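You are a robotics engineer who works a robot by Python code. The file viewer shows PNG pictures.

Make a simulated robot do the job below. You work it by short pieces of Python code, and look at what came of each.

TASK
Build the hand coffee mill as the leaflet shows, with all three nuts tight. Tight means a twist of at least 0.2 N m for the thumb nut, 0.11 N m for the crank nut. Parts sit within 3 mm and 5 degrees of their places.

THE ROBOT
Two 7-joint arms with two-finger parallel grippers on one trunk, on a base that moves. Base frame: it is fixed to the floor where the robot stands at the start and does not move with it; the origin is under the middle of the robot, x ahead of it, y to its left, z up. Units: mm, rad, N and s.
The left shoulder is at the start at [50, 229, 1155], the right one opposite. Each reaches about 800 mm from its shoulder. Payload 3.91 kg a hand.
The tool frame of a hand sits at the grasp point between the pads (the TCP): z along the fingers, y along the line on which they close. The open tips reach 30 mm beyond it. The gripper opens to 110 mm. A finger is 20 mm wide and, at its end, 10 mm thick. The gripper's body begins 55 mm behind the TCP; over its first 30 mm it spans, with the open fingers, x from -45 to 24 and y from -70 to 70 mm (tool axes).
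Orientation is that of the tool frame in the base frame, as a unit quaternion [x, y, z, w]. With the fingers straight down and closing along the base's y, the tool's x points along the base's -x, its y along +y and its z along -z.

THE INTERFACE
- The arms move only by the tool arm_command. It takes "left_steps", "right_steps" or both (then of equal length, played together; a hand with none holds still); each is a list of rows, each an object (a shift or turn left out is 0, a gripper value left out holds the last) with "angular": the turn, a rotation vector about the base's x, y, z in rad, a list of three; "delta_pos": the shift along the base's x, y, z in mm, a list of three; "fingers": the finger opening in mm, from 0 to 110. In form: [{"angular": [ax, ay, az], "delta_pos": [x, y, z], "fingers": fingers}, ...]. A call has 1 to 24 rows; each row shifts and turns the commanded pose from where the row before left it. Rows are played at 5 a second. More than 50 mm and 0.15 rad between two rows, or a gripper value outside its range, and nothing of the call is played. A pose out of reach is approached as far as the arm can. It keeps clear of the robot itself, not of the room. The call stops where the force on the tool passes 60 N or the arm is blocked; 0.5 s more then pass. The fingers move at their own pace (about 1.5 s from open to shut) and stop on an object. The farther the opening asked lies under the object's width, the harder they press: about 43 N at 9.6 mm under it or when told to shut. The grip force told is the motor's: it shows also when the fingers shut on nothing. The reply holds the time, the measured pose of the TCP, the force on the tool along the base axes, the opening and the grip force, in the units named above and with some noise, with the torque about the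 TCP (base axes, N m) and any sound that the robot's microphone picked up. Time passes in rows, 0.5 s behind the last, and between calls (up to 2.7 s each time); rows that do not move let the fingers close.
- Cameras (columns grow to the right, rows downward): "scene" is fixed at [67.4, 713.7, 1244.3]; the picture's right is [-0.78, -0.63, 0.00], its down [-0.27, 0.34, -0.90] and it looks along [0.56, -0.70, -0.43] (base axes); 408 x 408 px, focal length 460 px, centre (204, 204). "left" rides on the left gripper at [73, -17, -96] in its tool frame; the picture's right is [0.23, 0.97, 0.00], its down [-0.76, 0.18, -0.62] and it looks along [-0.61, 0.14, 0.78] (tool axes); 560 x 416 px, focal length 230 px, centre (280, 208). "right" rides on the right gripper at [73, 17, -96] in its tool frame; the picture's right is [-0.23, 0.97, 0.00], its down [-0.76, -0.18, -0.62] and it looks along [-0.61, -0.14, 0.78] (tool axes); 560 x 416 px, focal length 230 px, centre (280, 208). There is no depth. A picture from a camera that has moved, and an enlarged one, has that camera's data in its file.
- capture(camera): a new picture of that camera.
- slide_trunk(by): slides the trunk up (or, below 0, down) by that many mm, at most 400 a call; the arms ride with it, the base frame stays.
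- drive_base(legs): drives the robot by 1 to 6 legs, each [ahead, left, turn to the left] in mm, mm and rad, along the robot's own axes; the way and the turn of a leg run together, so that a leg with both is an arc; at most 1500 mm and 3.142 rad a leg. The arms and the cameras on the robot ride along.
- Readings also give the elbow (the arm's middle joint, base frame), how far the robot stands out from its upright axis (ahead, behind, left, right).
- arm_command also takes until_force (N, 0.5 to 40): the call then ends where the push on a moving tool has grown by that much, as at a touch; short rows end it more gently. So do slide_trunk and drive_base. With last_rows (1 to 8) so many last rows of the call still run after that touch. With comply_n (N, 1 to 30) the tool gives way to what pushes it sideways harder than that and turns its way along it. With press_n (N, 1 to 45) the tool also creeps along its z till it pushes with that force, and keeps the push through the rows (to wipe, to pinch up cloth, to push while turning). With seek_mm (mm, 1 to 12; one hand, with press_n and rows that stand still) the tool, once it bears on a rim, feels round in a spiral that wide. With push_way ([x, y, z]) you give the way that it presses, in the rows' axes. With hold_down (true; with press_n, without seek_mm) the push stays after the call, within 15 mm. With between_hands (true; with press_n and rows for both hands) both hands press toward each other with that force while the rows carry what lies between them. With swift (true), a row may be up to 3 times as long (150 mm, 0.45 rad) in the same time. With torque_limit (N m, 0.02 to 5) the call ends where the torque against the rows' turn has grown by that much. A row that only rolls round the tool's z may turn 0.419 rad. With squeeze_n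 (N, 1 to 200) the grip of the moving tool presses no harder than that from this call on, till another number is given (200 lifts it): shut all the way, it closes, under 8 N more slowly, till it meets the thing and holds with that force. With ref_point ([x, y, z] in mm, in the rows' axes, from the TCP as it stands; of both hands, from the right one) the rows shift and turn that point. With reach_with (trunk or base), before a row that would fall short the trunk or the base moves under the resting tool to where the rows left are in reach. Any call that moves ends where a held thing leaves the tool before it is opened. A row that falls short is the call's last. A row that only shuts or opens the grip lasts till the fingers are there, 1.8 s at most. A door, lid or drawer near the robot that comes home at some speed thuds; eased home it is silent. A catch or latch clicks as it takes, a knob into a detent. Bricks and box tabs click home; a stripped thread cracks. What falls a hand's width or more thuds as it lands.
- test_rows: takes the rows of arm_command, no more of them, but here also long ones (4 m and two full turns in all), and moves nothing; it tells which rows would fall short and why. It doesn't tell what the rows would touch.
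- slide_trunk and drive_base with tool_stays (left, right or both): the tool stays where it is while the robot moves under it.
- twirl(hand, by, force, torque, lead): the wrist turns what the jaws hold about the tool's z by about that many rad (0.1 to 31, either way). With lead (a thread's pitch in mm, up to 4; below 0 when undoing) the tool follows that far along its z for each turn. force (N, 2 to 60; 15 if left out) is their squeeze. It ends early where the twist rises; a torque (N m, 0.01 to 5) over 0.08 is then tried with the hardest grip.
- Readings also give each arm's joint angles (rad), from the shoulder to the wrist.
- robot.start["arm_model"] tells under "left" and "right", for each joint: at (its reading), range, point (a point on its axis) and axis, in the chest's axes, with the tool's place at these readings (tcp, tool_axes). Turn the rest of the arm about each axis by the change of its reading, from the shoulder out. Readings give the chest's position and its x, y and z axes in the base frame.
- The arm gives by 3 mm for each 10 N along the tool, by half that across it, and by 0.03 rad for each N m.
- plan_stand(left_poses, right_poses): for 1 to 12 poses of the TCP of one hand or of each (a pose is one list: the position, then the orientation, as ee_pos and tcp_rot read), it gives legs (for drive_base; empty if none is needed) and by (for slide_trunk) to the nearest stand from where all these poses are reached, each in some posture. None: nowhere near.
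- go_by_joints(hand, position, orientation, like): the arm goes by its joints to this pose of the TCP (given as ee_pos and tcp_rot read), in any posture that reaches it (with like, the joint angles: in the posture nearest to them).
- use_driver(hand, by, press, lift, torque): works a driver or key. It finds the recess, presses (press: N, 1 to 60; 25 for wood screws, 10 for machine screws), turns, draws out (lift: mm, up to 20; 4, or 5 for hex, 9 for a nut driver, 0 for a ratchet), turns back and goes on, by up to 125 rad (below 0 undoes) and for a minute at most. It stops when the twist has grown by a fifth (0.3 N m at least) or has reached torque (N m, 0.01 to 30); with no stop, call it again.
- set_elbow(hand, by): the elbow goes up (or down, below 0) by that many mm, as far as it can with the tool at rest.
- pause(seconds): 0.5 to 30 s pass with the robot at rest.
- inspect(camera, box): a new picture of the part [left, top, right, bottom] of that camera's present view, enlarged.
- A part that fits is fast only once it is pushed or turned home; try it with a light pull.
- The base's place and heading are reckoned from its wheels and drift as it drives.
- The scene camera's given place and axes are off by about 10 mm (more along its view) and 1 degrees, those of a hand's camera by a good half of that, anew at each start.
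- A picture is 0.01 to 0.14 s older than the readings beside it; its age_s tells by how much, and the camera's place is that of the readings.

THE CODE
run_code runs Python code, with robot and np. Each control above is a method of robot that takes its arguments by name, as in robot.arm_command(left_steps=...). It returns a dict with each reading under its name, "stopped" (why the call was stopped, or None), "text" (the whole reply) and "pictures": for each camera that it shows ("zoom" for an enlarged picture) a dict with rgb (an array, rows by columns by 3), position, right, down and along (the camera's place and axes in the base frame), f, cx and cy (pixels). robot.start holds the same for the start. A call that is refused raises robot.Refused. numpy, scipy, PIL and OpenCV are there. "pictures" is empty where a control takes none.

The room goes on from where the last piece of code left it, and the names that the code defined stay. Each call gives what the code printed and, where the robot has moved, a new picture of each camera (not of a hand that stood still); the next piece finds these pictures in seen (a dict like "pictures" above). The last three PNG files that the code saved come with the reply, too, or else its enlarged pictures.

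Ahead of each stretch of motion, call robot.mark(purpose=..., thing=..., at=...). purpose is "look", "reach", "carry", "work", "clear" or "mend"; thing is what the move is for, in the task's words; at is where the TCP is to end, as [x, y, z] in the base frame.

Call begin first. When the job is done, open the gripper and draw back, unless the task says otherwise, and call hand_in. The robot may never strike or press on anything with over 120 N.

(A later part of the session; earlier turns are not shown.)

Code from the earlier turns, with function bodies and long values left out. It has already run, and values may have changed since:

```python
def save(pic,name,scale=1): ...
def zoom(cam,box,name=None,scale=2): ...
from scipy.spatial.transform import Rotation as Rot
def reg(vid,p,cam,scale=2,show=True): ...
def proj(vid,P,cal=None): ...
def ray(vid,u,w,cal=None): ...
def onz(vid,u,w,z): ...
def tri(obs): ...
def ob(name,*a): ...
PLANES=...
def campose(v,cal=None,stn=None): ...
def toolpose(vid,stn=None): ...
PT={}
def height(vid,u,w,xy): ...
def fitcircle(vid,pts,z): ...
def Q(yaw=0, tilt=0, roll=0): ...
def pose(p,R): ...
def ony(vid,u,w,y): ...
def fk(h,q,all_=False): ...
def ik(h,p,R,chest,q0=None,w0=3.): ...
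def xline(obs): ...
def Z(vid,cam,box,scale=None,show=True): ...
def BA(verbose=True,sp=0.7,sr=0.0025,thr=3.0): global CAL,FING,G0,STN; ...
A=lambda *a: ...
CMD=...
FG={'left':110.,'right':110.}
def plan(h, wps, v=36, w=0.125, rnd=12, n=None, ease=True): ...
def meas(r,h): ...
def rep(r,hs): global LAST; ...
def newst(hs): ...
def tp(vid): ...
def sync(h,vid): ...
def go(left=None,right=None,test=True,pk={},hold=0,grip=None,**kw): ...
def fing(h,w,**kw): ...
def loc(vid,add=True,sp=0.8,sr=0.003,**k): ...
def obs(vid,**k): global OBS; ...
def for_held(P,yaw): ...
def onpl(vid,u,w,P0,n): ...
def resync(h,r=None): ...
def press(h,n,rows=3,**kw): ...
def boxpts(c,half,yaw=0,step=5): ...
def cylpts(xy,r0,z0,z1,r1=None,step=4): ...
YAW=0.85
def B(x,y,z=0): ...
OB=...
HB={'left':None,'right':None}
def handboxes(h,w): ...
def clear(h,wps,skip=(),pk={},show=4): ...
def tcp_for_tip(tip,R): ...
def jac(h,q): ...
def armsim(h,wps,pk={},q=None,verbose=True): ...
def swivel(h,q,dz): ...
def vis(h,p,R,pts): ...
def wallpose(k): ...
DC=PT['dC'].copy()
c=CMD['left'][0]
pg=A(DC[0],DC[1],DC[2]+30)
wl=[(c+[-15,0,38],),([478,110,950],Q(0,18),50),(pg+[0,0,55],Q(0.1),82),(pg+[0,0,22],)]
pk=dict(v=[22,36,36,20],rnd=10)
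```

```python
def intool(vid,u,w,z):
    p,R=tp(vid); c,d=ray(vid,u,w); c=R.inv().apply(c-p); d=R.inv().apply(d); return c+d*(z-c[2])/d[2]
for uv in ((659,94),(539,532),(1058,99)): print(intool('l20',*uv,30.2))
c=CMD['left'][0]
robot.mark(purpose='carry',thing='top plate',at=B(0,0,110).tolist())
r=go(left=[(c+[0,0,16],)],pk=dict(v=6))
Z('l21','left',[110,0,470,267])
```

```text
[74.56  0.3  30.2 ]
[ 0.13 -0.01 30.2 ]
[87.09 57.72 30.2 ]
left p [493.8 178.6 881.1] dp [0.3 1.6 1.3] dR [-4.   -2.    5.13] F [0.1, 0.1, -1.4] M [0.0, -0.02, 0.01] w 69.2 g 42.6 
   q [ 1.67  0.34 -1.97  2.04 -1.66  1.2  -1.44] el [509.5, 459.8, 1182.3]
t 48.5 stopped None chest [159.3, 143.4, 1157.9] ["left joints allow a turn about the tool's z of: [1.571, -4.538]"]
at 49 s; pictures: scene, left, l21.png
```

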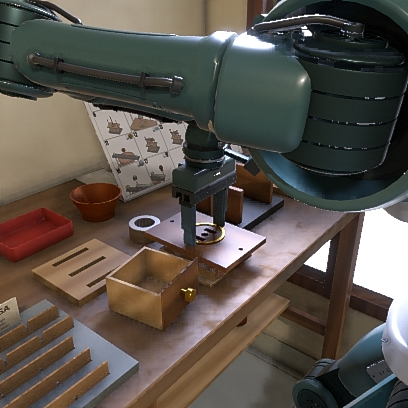

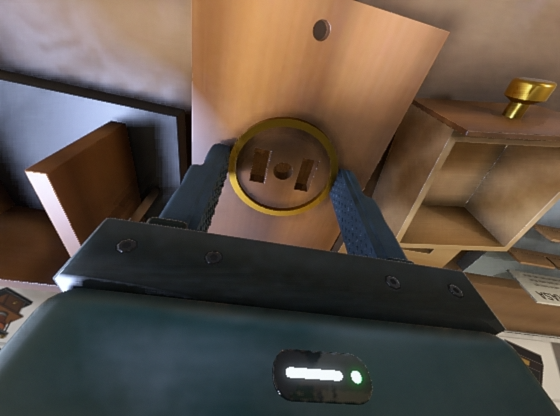

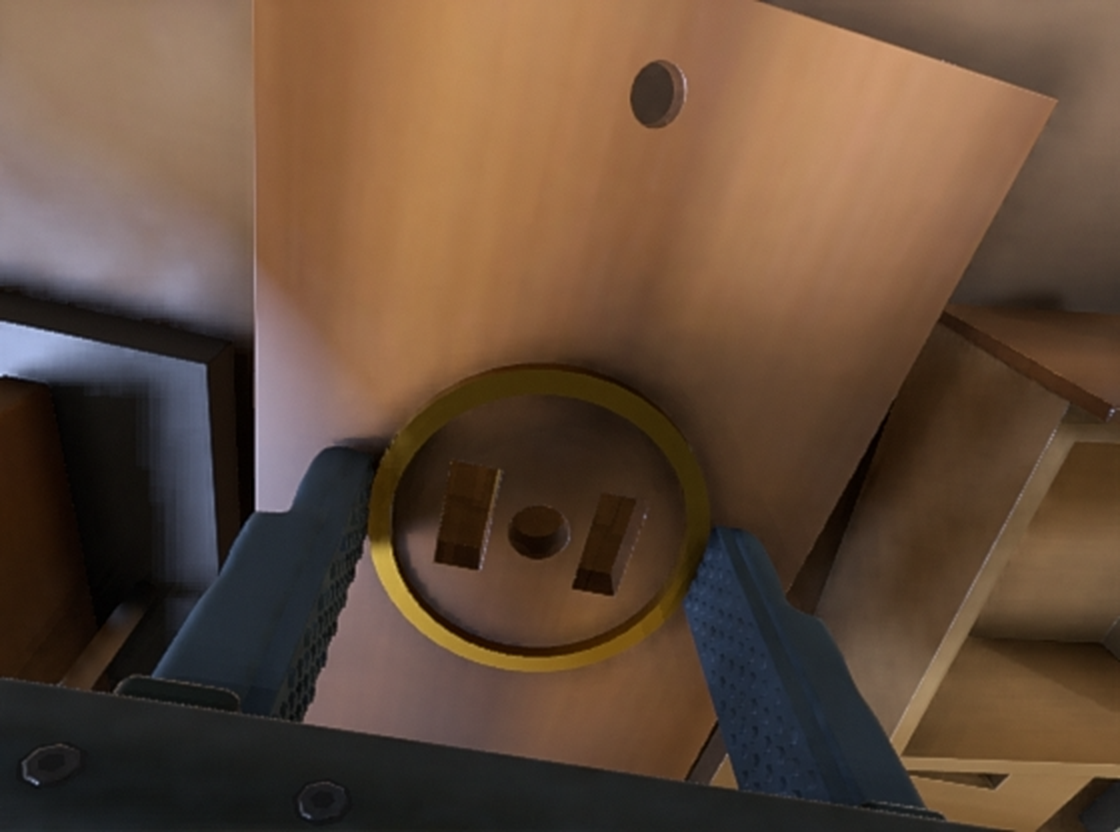

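```python
OB.pop('deck'); OB['stand']=boxpts(A(495,179,812),A(56,62,11),0,8)
HB['left']=(A(0,0,35.3),A(88,58,5),Rot.identity(),69)
RC=(PT['rodLtop']+PT['rodRtop'])/2; print(RC)
c=CMD['left'][0]
pt=A(RC[0],RC[1],1044)
wl=[(c+[0,8,95],Q(8)),([505,165,1056],Q(35)),([545,40,1060],Q(86)),(pt,Q(91.2))]
pk=dict(v=[30,30,30,16],rnd=12,w=0.11)
clear('left',wl,pk=pk,show=4); armsim('left',wl,pk=pk)
r=go(left=wl,pk=pk)
Z('l22','left',[230,0,390,119]); newst(['right']); Z('r18','right',[420,50,560,200]); Z('s15','scene',[185,85,295,195])
```

```text
[552.9    7.67 994.38]
left 20 rows; rodL/held 10@19, rodR/held 10@19, stand/held 20@0, drawer/held 26@1, ring/held 28@0, base/held 29@0
left q end [ 2.   -0.18 -1.81  1.33 -1.08  1.39 -0.14] elbow end [ 485.6   298.83 1279.32] min y [ 485.6   298.83 1279.32] joint margin [0.93 0.22 0.61 0.42 1.23 0.58 1.57]
left p [ 552.8    8.2 1043.6] dp [-0.1   0.53 -0.4 ] dR [ 0.03 -2.83  0.26] F [0.8, 0.5, -1.0] M [0.01, 0.02, 0.04] w 69.2 g 43.1 
   q [ 1.99 -0.18 -1.81  1.32 -1.09  1.4  -0.14] el [488.7, 298.6, 1276.3]
t 52.9 stopped None chest [159.3, 143.4, 1158.4] ["left joints allow a turn about the tool's z of: [2.967, -2.967]"]
at 53 s; pictures: scene, left, l22.png, r18.png, s15.png
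```

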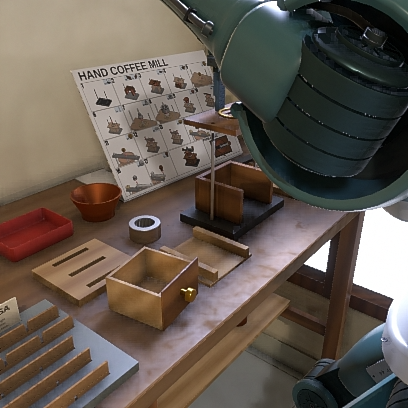

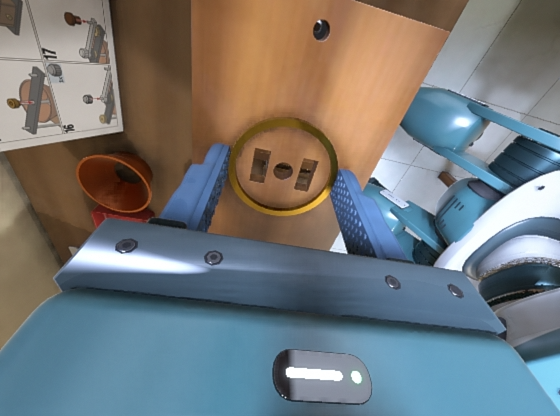

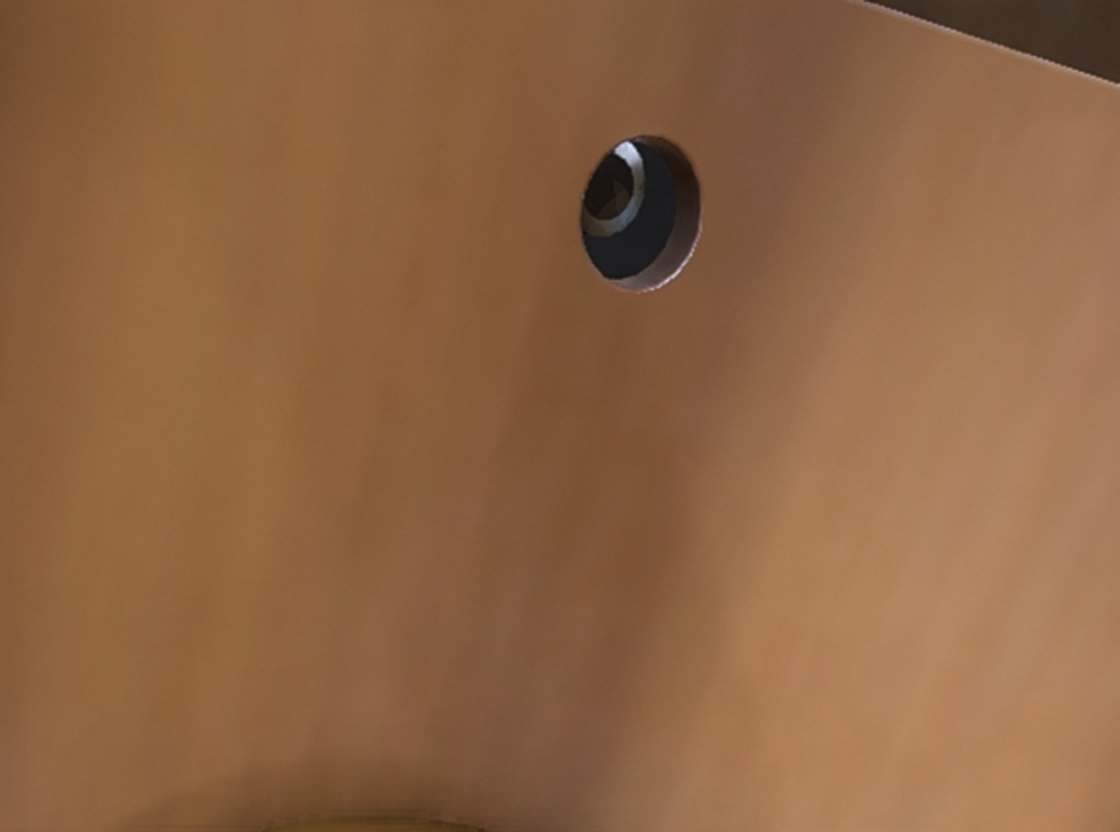

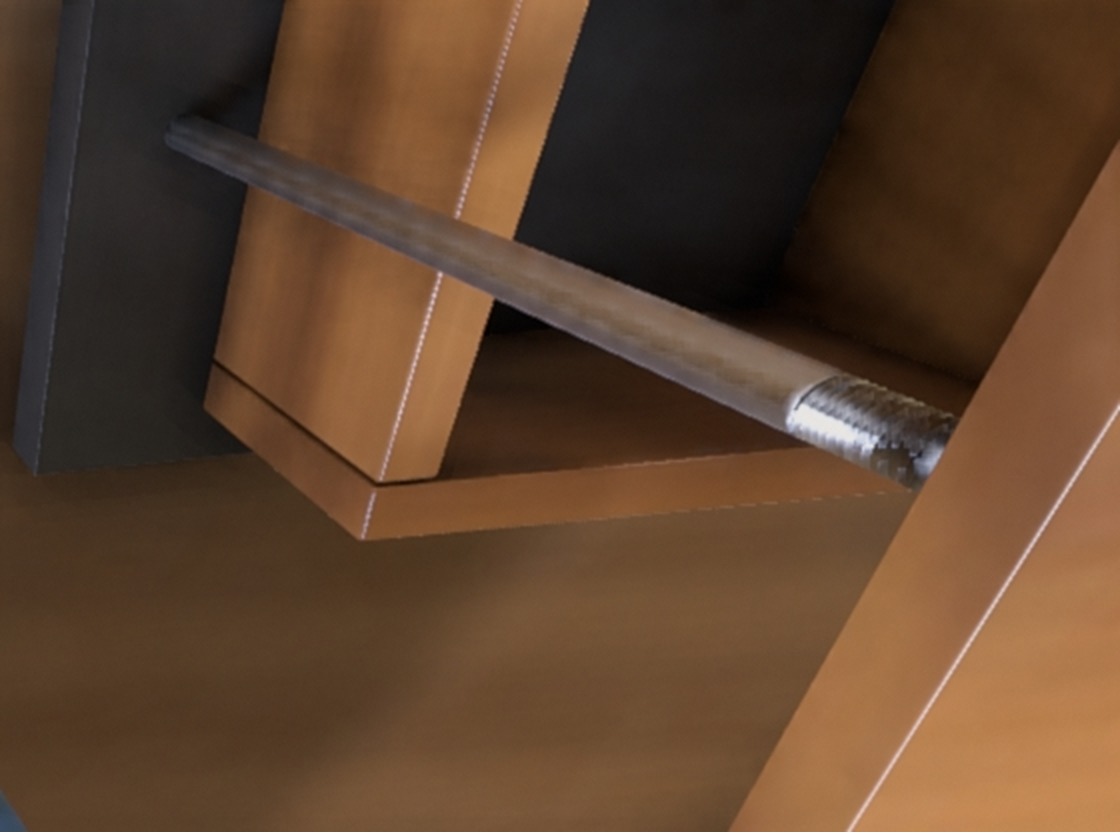

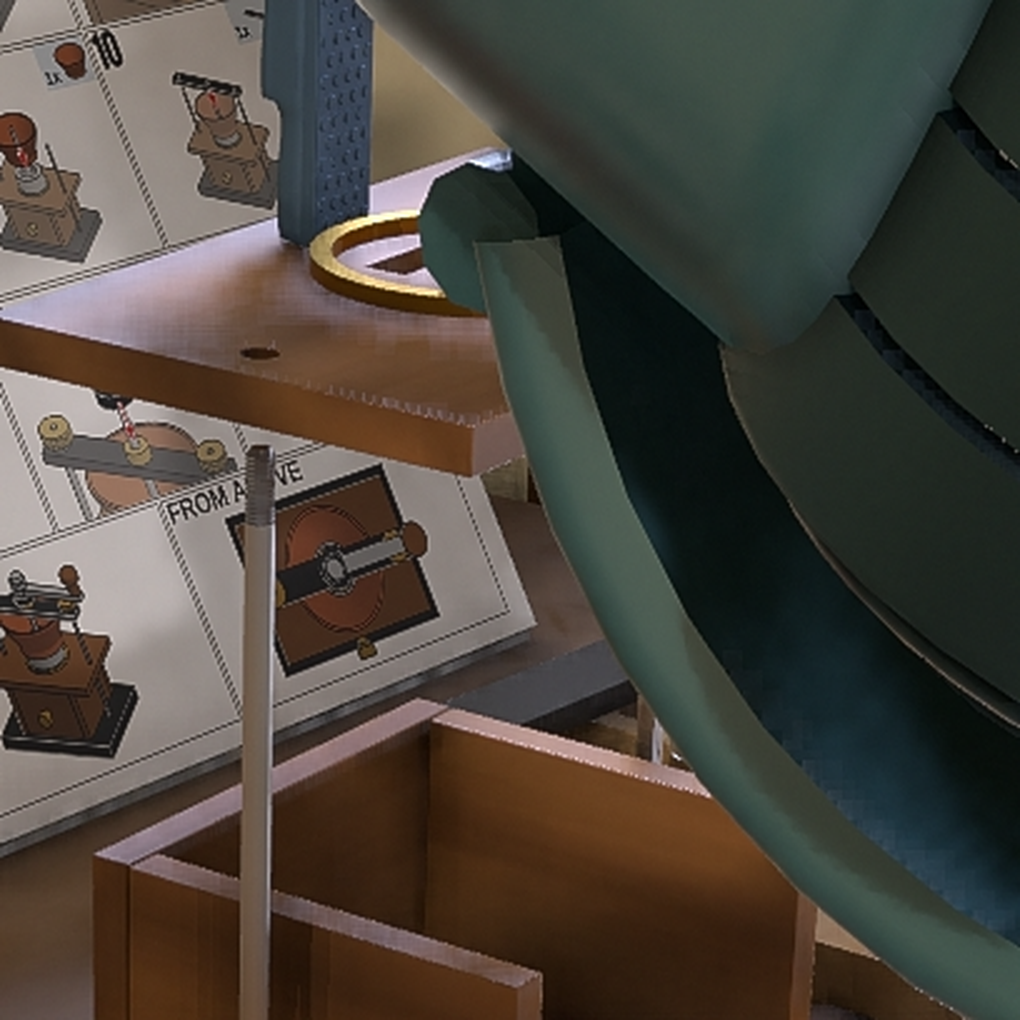

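```python
p,R=tp('l22'); zt_=p[2]-30.4; print(p)
hR=onz('l22',641,213,zt_); rR=onz('l22',607,187,994.3); print('R hole',hR,'rod',rR,'rod-hole',rR-hR)
dy=(rR-hR)[1]
rL=ony('s15',260,450,PT['rodLtop'][1]); hL=ony('s15',260,353,PT['rodLtop'][1]-dy); print('L hole',hL,'rod',rL,PT['rodLtop'],'rod-hole',rL-hL)
```

```text
[ 552.54    7.26 1044.58]
R hole [ 553.9   -67.03 1014.18] rod [553.99 -68.21 994.3 ] rod-hole [  0.09  -1.18 -19.88]
L hole [ 551.51   83.92 1013.51] rod [552.13  82.74 993.9 ] [551.6   82.74 994.48] rod-hole [  0.61  -1.18 -19.61]
at 53 s; pictures: none, as the robot has not moved
```

```python
c,R=CMD['left']; Rn=Rot.from_euler('z',-0.15,degrees=True)*R
d=A(0.35,-1.2,0)
r=go(left=[(c+d+[0,0,-5],Rn),(c+d+[0,0,-22],),(c+d+[0,0,-119],)],pk=dict(v=[4,4,7],rnd=0),until_force=5)
Z('l23','left',[110,0,470,267]); Z('s16','scene',[175,120,295,240])
```

```text
left p [552.6   7.5 929.6] dp [-0.65  1.03  4.6 ] dR [-0.   -0.    1.48] F [0.0, 0.7, -0.1] M [0.0, 0.04, 0.0] w 69.2 g 42.5 
   q [ 1.82 -0.23 -1.98  1.34 -1.21  1.2  -0.1 ] el [500.4, 282.8, 1222.8]
t 58.7 stopped stopped in row 21 (left hand): the force on the tool changed by as much as was asked; the commanded pose now lies on the row's line, as far along as the tool got chest [159.2, 143.4, 1157.5] ["left joints allow a turn about the tool's z of: [2.967, -2.793]", "stopped in row 21 (left hand): the force on the tool changed by as much as was asked; the commanded pose now lies on the row's line, as far along as the tool got"]
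at 59 s; pictures: scene, left, l23.png, s16.png
```

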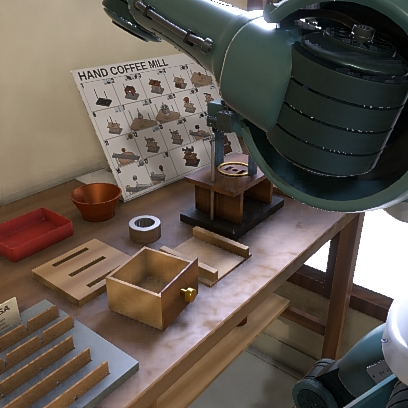

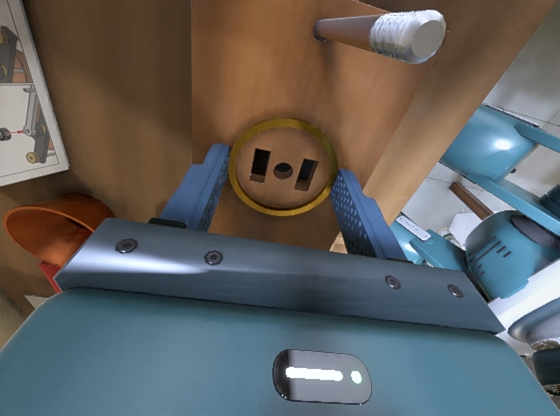

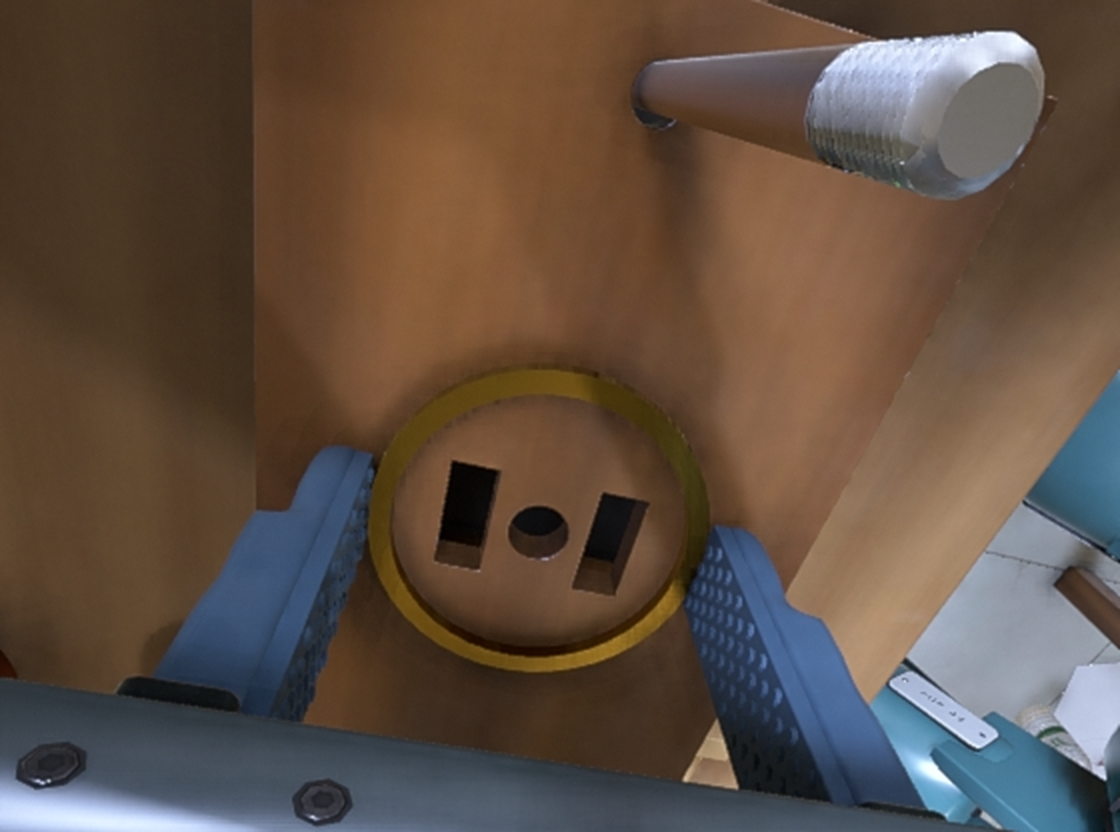

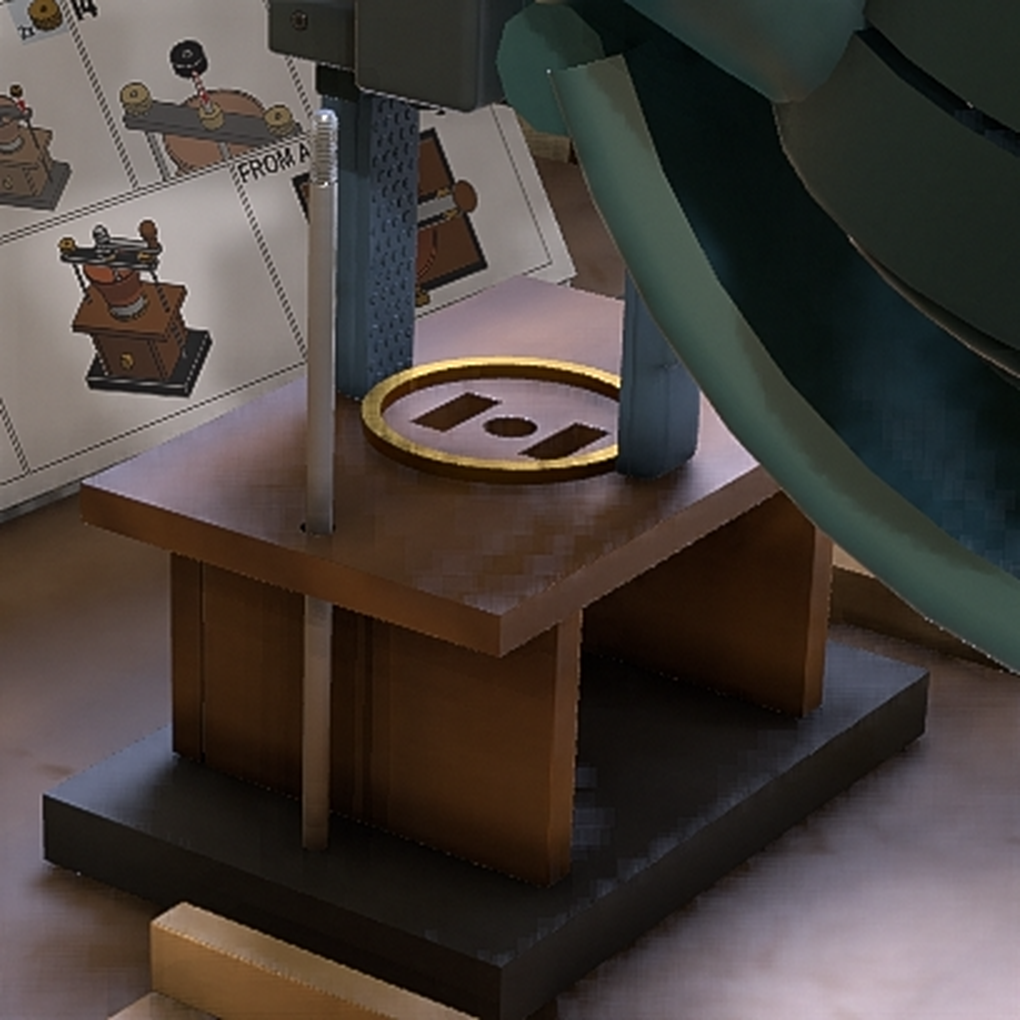

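```python
resync('left'); HB['left']=None
OB['top']=boxpts(B(0,0,75),A(58,88,5),YAW,6)
for n in ('wFR','wFL','wBR','wBL'): print(n,PT[n])
fc=(PT['wFR']+PT['wFL'])/2; bc=(PT['wBR']+PT['wBL'])/2; dv=PT['wFL']-PT['wFR']; dv2=PT['wBL']-PT['wBR']
dyaw=np.degrees((np.arctan2(-dv[0],dv[1])+np.arctan2(-dv2[0],dv2[1]))/2); print(fc,bc,dyaw,np.linalg.norm((fc-bc)[:2]),np.linalg.norm(dv),np.linalg.norm(dv2))
ax=A(np.cos(np.radians(dyaw)),np.sin(np.radians(dyaw)),0)
pg=A(*(fc+17*ax)[:2],834+30); print(pg)
c=CMD['left'][0]; FG['left']=84
wl=[(c+[0,0,42],),(c+[-30,15,100],Q(80)),([470,130,1030],Q(45),100),(pg+[0,-10,95],Q(dyaw),110),(pg+[0,0,48],)]
pk=dict(v=[25,36,44,44,22],rnd=10,w=0.135)
clear('left',wl,pk=pk,show=4)
robot.mark(purpose='clear',thing='top plate',at=(c+[0,0,42]).tolist())
r=fing('left',84)
robot.mark(purpose='reach',thing='drawer',at=pg.tolist())
r=go(left=wl,pk=pk)
Z('l24','left',[110,0,470,267])
for n in ('wFR','wFL','wBR','wBL','rackFR','rackFL'): print(n,proj('l24',PT[n]))
```

```text
wFR [441.5  261.56 867.24]
wFL [423.86 357.45 867.24]
wBR [537.41 278.94 857.1 ]
wBL [520.52 373.98 857.12]
[432.68 309.5  867.24] [528.97 326.46 857.11] 10.254305859462516 97.76792764398877 97.49447253308199 96.52922080640555
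[449.41 312.53 864.  ]
left 17 rows; top/tip1 3@0, back/tip-1 13@0, rodL/tip-1 14@7, drawer/tip-1 17@16, rodR/cam 20@0, wallR/tip1 42@0
left p [552.6   7.5 929.5] dp [ 0.   0.  -0.1] dR [-0.   -0.    1.48] F [-0.4, 0.1, 0.3] M [0.01, 0.01, 0.03] w 84.3 g 0.2 
   q [ 1.82 -0.23 -1.98  1.34 -1.21  1.2  -0.1 ] el [501.1, 286.9, 1223.1]
t 59.3 stopped None chest [159.2, 143.4, 1157.5] ["left joints allow a turn about the tool's z of: [2.967, -2.793]"]
left p [449.7 312.9 913.2] dp [0.29 0.37 1.2 ] dR [-1.46 -6.15  3.25] F [-0.2, 0.1, -0.1] M [0.01, -0.01, 0.0] w 108.0 g 0.1 
   q [ 1.8   0.86 -2.06  2.42 -1.72  1.25 -1.41] el [422.3, 596.0, 1198.2]
t 63.1 stopped None chest [159.3, 143.3, 1158.2] ["left joints allow a turn about the tool's z of: [1.571, -4.363]"]
wFR [332.29 371.73]
wFL [775.42 470.52]
wBR [320.96 685.29]
wBL [629.33 736.37]
rackFR [303.82 632.13]
rackFL [628.07 732.09]
at 63 s; pictures: scene, left, l24.png
```

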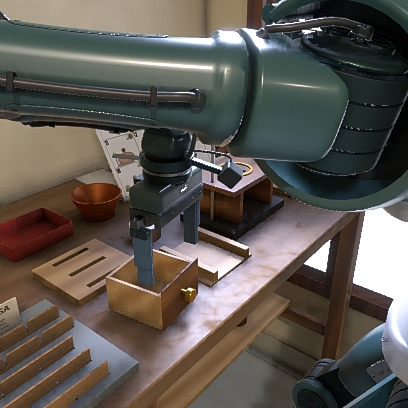

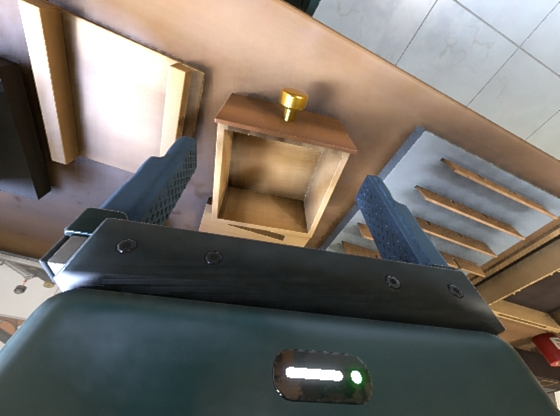

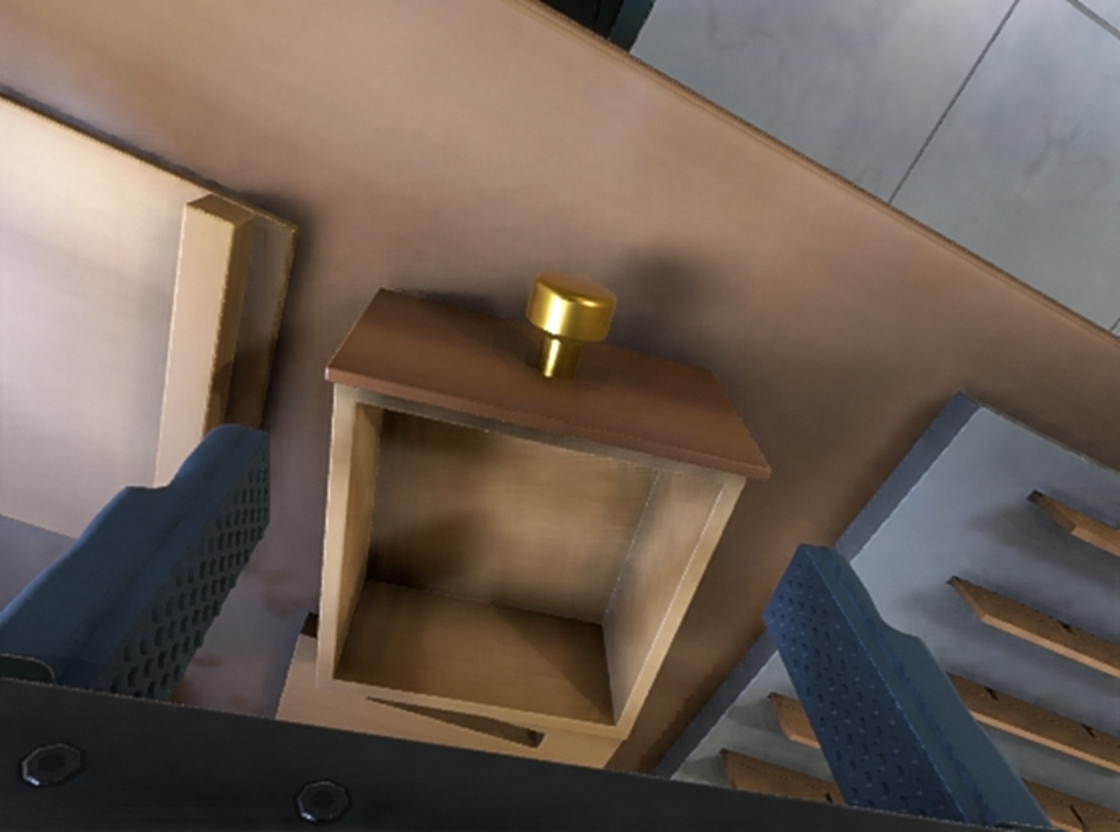

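```python
p,R=loc('l24',wFR=(327,370),wFL=(771,470),wBR=(316,686),wBL=(626,738),rackFR=(299,632))
sync('left','l24'); FG['left']=108
r=go(left=[(pg+[0,0,25],Q(dyaw),110),(pg,)],pk=dict(v=16,rnd=0),hold=1,grip=80)
Z('l25','left',[110,0,470,267])
for n in ('wFR','wFL','wBR','wBL'): print(n,proj('l25',PT[n]))
```

```text
loc [ 0.14  0.75 -0.36] [1.21 1.43 1.93] res {}
 tool [449.85 312.09 914.16] vs cmd [ 0.44 -0.45  2.16] [ 2.02 -6.61  4.5 ]
sync [ 0.44 -0.45  2.16] [ 2.02 -6.61  4.5 ]
left p [448.5 312.9 863.4] dp [-0.91  0.37 -0.6 ] dR [-6.15  1.46  5.24] F [0.4, -0.2, 1.1] M [0.06, 0.05, -0.02] w 96.5 g 42.9 
   q [ 1.69  0.83 -2.15  2.37 -1.87  1.17 -1.38] el [433.4, 586.4, 1174.8]
t 64.9 stopped None chest [159.6, 143.7, 1158.6] ["left joints allow a turn about the tool's z of: [1.745, -4.538]"]
wFR [243.4  478.99]
wFL [839.1  599.44]
wBR [262.47 823.41]
wBL [639.69 876.65]
at 65 s; pictures: scene, left, l25.png
```

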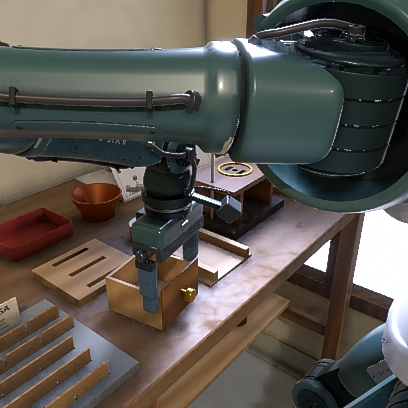

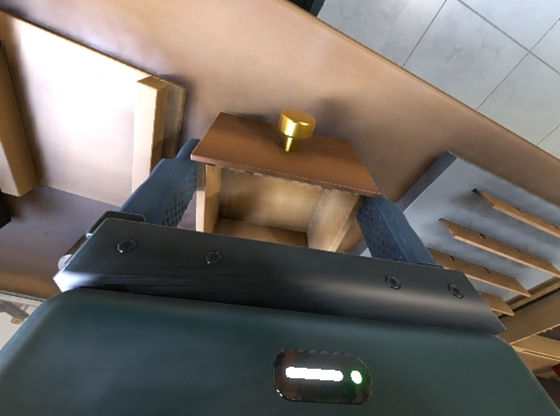

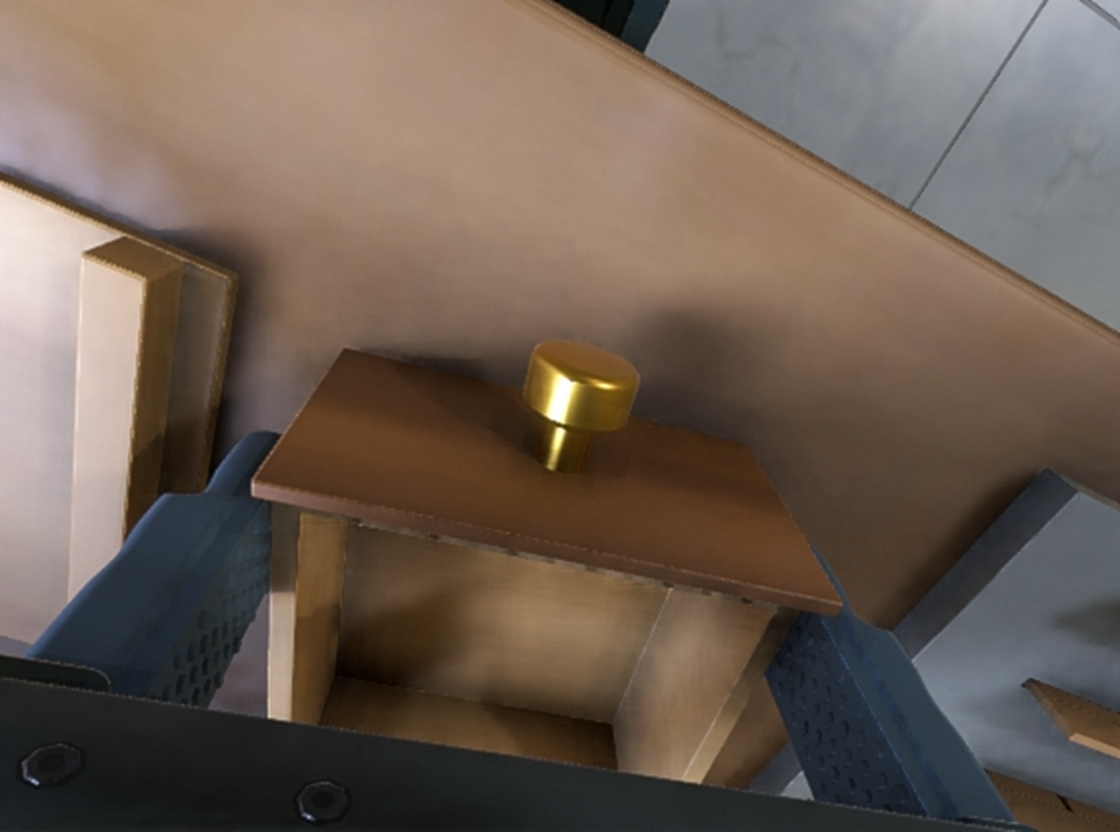

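```python
p,R=tp('l25'); print(p,p-CMD['left'][0],(R*CMD['left'][1].inv()).as_rotvec()*1000)
zz=(p[2]+863.4)/2
print([intool('l25',*uv,zz-867.24) for uv in ((252,482),(843,603))],[intool('l25',*uv,zz-801.5) for uv in ((346,348),(750,444))])
OB.pop('drawer'); OB['trayblue']=boxpts(A(500,500,820),A(110,95,20),0,10)
HB['left']=(A(-32,0,30),A(49,48.7,32.5),Rot.identity(),96.5)
c=CMD['left'][0]; dz=B(0,0,0)[2]-801.5
pt=B(-54-8-97.8+17,0,0); pt[2]=c[2]+dz+5; print(pt)
wl=[(c+[-5,-2,42],),([410,190,915],Q(4)),([398,60,905],Q(YAW)),(pt+[-3,0,6],),(pt,)]
pk=dict(v=[22,38,38,26,12],rnd=10)
clear('left',wl,pk=pk,show=4); armsim('left',wl,pk=pk); go(left=wl,pk=pk,test='only')
```

```text
[448.93 313.75 864.68] [-0.48  1.22  0.68] [-5.07 -0.5   4.43]
[array([ 17.11, -48.46,  -3.2 ]), array([16.4 , 48.24, -3.2 ])] [array([ 17.84, -47.37,  62.54]), array([16.98, 48.61, 62.54])]
[410.23   5.52 886.81]
left 14 rows; table/held 3@0, top/held 4@13, base/held 5@13, wallL/held 8@13, wallR/held 8@13, stand/tip-1 18@0
left q end [ 1.6  -0.24 -1.85  1.74 -1.59  1.28 -1.14] elbow end [ 505.83  279.22 1161.17] min y [ 505.83  279.22 1161.17] joint margin [1.18 0.16 0.43 0.08 1.01 0.72 1.62]
TEST 14 every row is in reach
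at 65 s; pictures: scene
```

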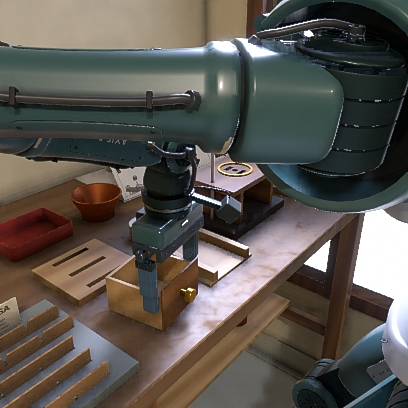

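```python
robot.mark(purpose='carry',thing='drawer',at=(pt+[72,1,-5]).tolist())
r=go(left=wl,pk=pk)
Z('l26','left',[110,0,470,267]); Z('s17','scene',[185,150,305,270]); newst(['right']); Z('r19','right',[340,0,560,163])
print([proj('l26',PT[n]) for n in ('bFR','bFL')])
```

```text
left p [410.3   3.9 885.4] dp [ 0.07 -1.62 -1.41] dR [ 3.97  4.03 -2.84] F [0.3, 0.4, -0.7] M [0.0, 0.01, -0.02] w 96.4 g 43.3 
   q [ 1.59 -0.25 -1.85  1.72 -1.59  1.29 -1.15] el [503.0, 275.1, 1160.1]
t 68.1 stopped None chest [159.5, 143.7, 1158.8] ["left joints allow a turn about the tool's z of: [1.745, -4.189]"]
[array([168.53, 634.19]), array([761.37, 731.91])]
at 68 s; pictures: scene, left, l26.png, s17.png, r19.png
```

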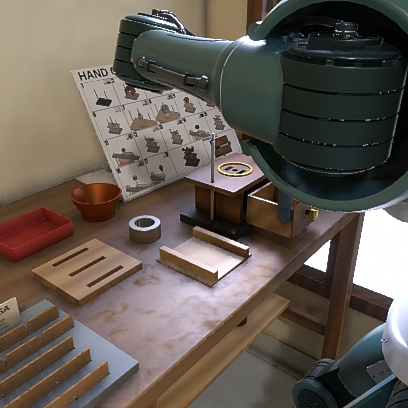

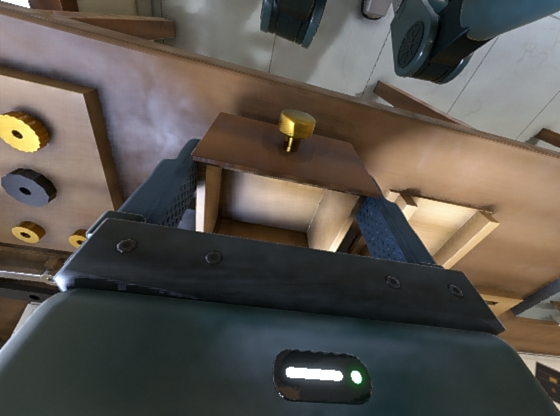

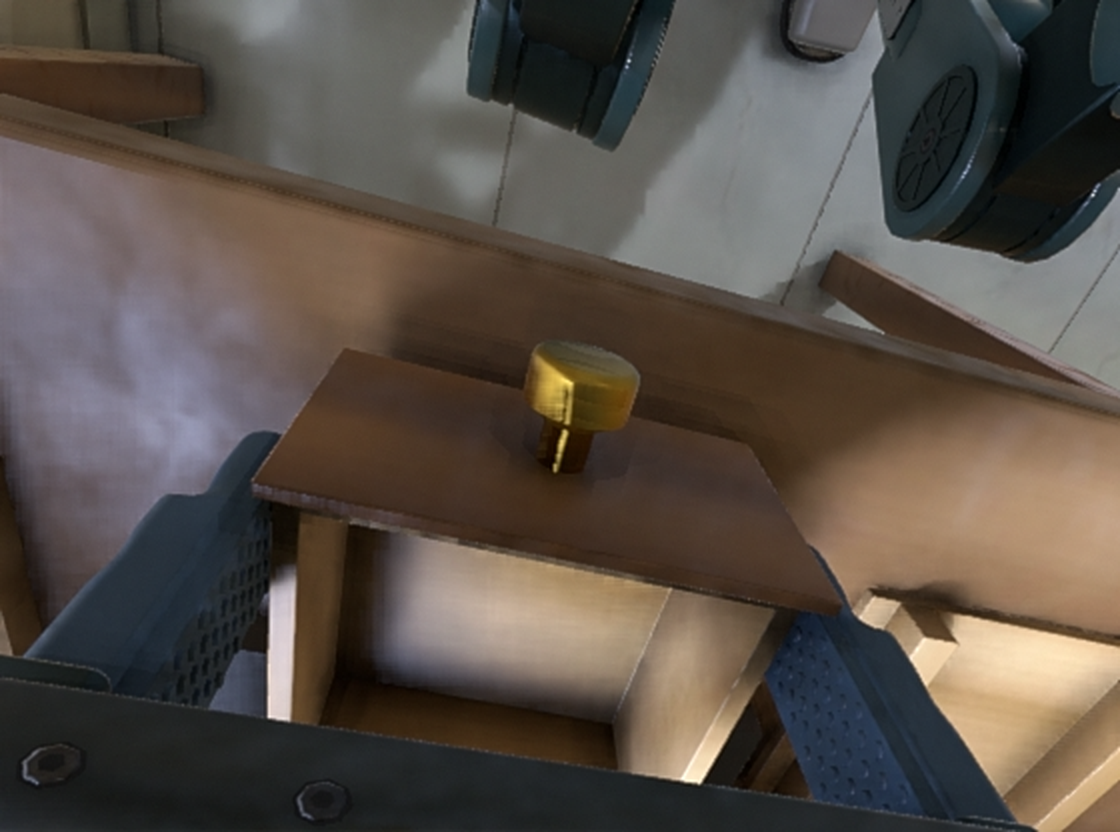

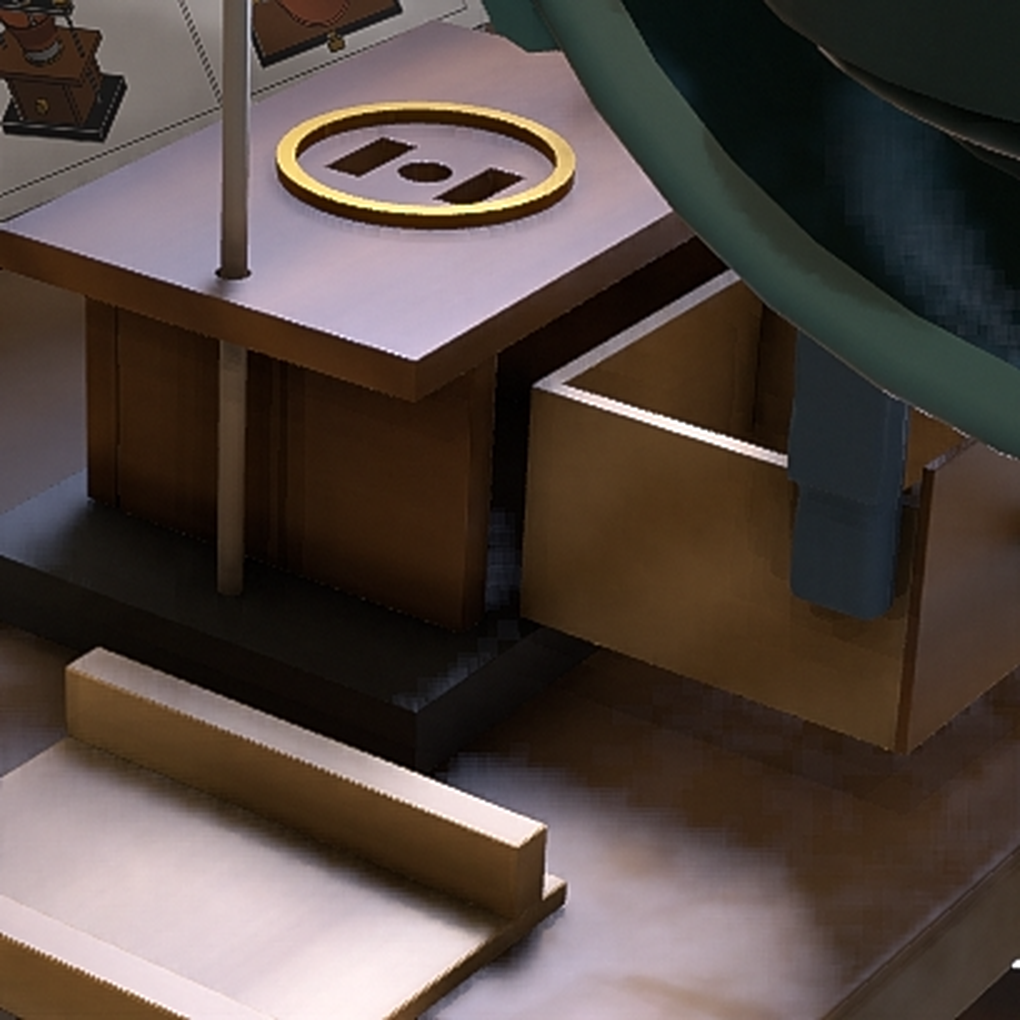

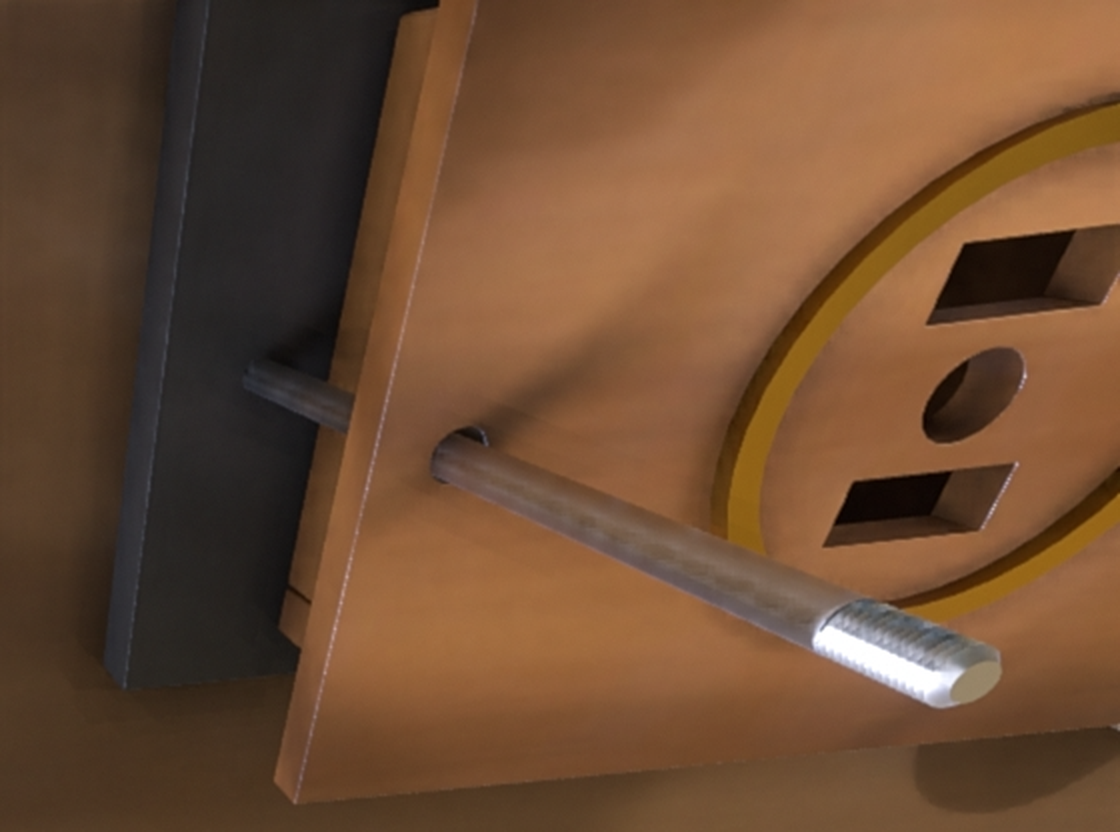

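```python
Z('l27','left',[0,70,240,248])
print([ (n,proj('l27',PT[n])) for n in ('tFL','nutA','wheel','bushB','bushA')])
p,R=tp('l26'); print(p,p-CMD['left'][0],(R*CMD['left'][1].inv()).as_rotvec()*1000)
for nm,t,uv in (('BLtop',(-80.7,48.3,6.9),(532,388)),('BLlow',(-80.7,48.3,62.5),(520,613)),('FLlow',(17,48.5,62.5),(905,754)),('FLtop',(16.7,48.5,-3.2),(932,470))):
    P=p+R.apply(t); print(nm,P,proj('s17',P),uv,onz('s17',*uv,P[2]))
print('wall front', onz('s17',467,633,819.5),onz('s17',487,619,819.5),B(-54,59.5),B(-54,50.5))
```

```text
[('tFL', array([388.31, 103.68])), ('nutA', array([ 79.01, 293.17])), ('wheel', array([117.68, 558.13])), ('bushB', array([118.23, 764.57])), ('bushA', array([377.62, 801.46]))]
[410.22   4.9  886.17] [-0.01 -0.62 -0.64] [ 0.47  0.49 -1.68]
BLtop [490.28  54.26 879.26] [533.84 386.55] (532, 388) [490.17  55.14 879.26]
BLlow [490.25  54.28 823.66] [522.68 608.84] (520, 613) [489.62  56.3  823.66]
FLlow [392.56  53.2  823.7 ] [908.03 745.69] (905, 754) [391.35  56.66 823.7 ]
FLtop [392.89  53.17 889.4 ] [934.89 468.45] (932, 470) [393.    54.18 889.4 ]
wall front [497.75  65.23 819.5 ] [497.98  56.95 819.5 ] [498.14  66.33 819.31] [498.28  57.33 819.31]
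at 68 s; pictures: l27.png
```

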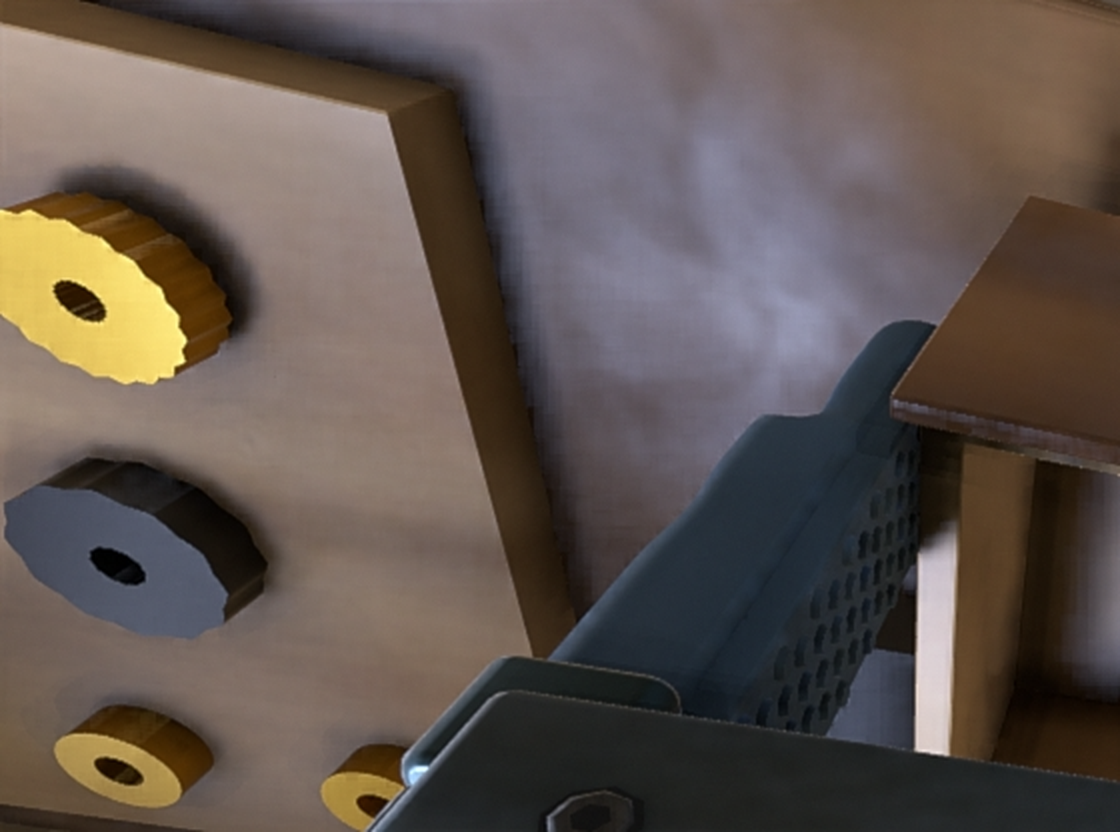

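```python
obs('l27',tFL=(388,113),nutA=(79,300),wheel=(118,566),bushB=(118,771))
obs('r19',bBR=(126,689),rodRtop=(976,682),topC=(974,395),topBR=(297,804)); obs('s17',topC=(425,172),topFL=(416,361)); obs('s16',topFL=(500,616),topBL=(80,486),topC=(511,426),topBR=(527,276)); obs('l23',topC=(539,532),rodRtop=(989,121))
PT['topFL']=B(-58,88,80); PT['topBL']=B(58,88,80); PLANES['top']=['topC','topBR','topFL','topBL']
sd=BA()
p,R=tp('l26'); print(p,p-CMD['left'][0],(R*CMD['left'][1].inv()).as_rotvec()*1000)
BC=np.mean([PT[n] for n in ('bFR','bFL','bBL','bBR')],0)
def inB(P): return Rot.from_euler('z',-YAW,degrees=True).apply(np.array(P)-BC)
print(BC,[inB(p+R.apply(t)) for t in ((-80.7,0,62.5),(17,0,62.5))],[(n,inB(PT[n])) for n in PLANES['top']])
```

```text
cost 146.75520320569692 850 351
  big ('w1BL', 'l9', 883, 720) [-3.11 -0.57]
  big ('sRbi', 'l11', 675, 266) [-2.27  3.37]
  big ('topBR', 'r19', 297, 804) [-0.77 -3.03]
  big ('topBR', 's16', 527, 276) [-5.47 -2.39]
scene [ 0.4  -3.71  0.32] [-0.62  0.01 -0.19] sd [0.95 0.81 1.  ] [0.05 0.07 0.04]
left [-2.52  3.98 -4.92] [-0.08  0.11  0.4 ] sd [0.22 0.34 0.41] [0.07 0.07 0.07]
right [4.3  2.99 9.76] [ 0.2  -0.12  0.11] sd [0.26 0.36 0.47] [0.09 0.09 0.06]
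L0 [1.75 3.26 0.42] [ 0.38 -1.7  -0.33]
L1 [-0.68 -0.69  0.43] [-1.2   0.6  -0.78]
L10 [ 0.3  -0.08  0.02] [-0.61 -1.48  0.34]
L11 [ 0.71  0.29 -0.56] [ 0.21 -0.82 -0.6 ]
L15 [-0.17  0.02 -0.38] [-2.03  0.42  1.5 ]
L16 [-0.59 -0.09  0.2 ] [0.51 0.55 1.01]
L17 [-0.45  0.14 -0.27] [ 0.43  0.59 -0.41]
L2 [-0.05 -0.45  0.07] [ 0.21  0.96 -2.7 ]
L21 [-0.05 -0.14 -0.37] [-0.83  0.71 -0.41]
L27 [ 0.45 -0.17  0.01] [0.75 0.03 0.23]
L29 [ 0.19  0.64 -0.23] [0.76 0.57 1.68]
L3 [-0.84  0.04  0.33] [1.34 1.35 0.81]
L31 [-0.36 -0.03 -0.14] [ 0.02  1.11 -0.68]
L4 [0.76 0.16 0.52] [ 1.41 -0.47 -1.62]
L9 [1.13 0.35 0.35] [-2.74 -0.99 -0.66]
R0 [2.22 2.82 0.5 ] [-0.69 -2.63  0.38]
R1 [-0.09  0.08 -0.84] [-1.02  1.12  0.39]
R12 [0.08 0.05 0.06] [-0.15 -0.7   1.99]
R18 [-0.22 -0.34  0.26] [ 1.1   0.45 -0.91]
R32 [ 0.01  0.18 -0.07] [ 0.34  0.69 -1.63]
R5 [ 0.01 -0.04 -0.43] [-0.46  1.77  0.59]
finger [ 9.71  0.74 30.09] G0 [1.95 2.89 0.47]
[409.77   4.82 885.96] [-0.47 -0.7  -0.86] [ 0.49  1.61 -2.36]
[553.04   7.68 819.9 ] [array([-62.7 ,  -0.89,   3.43]), array([-160.4 ,   -0.66,    3.59])] [('topC', array([-0.18,  0.66, 79.98])), ('topBR', array([ 56.9 , -87.33,  79.99])), ('topFL', array([-58.12,  88.89,  79.99])), ('topBL', array([56.21, 90.46, 79.99]))]
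at 68 s; pictures: none, as the robot has not moved
```

```python
sync('left','l26')
c,R=CMD['left']; u=A(np.cos(np.radians(YAW)),np.sin(np.radians(YAW)),0); vv=A(-u[1],u[0],0)
r=go(left=[(c+5*u+0.8*vv+[0,0,-0.5],Q(YAW)),(c+62*u+0.8*vv+[0,0,-1.2],),(c+70*u+0.8*vv+[0,0,-3.6],)],pk=dict(v=6,rnd=0),until_force=8)
Z('s18','scene',[185,150,305,270])
```

```text
sync [-0.47 -0.7  -0.86] [ 0.49  1.61 -2.36]
left p [480.4   7.5 883.7] dp [0.65 0.84 1.34] dR [-6.01  1.96  5.16] F [-1.4, 0.1, 2.9] M [0.0, 0.02, 0.0] w 96.4 g 42.8 
   q [ 1.57 -0.18 -1.84  1.56 -1.56  1.29 -1.38] el [510.0, 298.0, 1153.3]
t 71.5 stopped None chest [159.3, 143.8, 1158.9] ["left joints allow a turn about the tool's z of: [1.571, -4.363]"]
at 72 s; pictures: scene, left, s18.png
```

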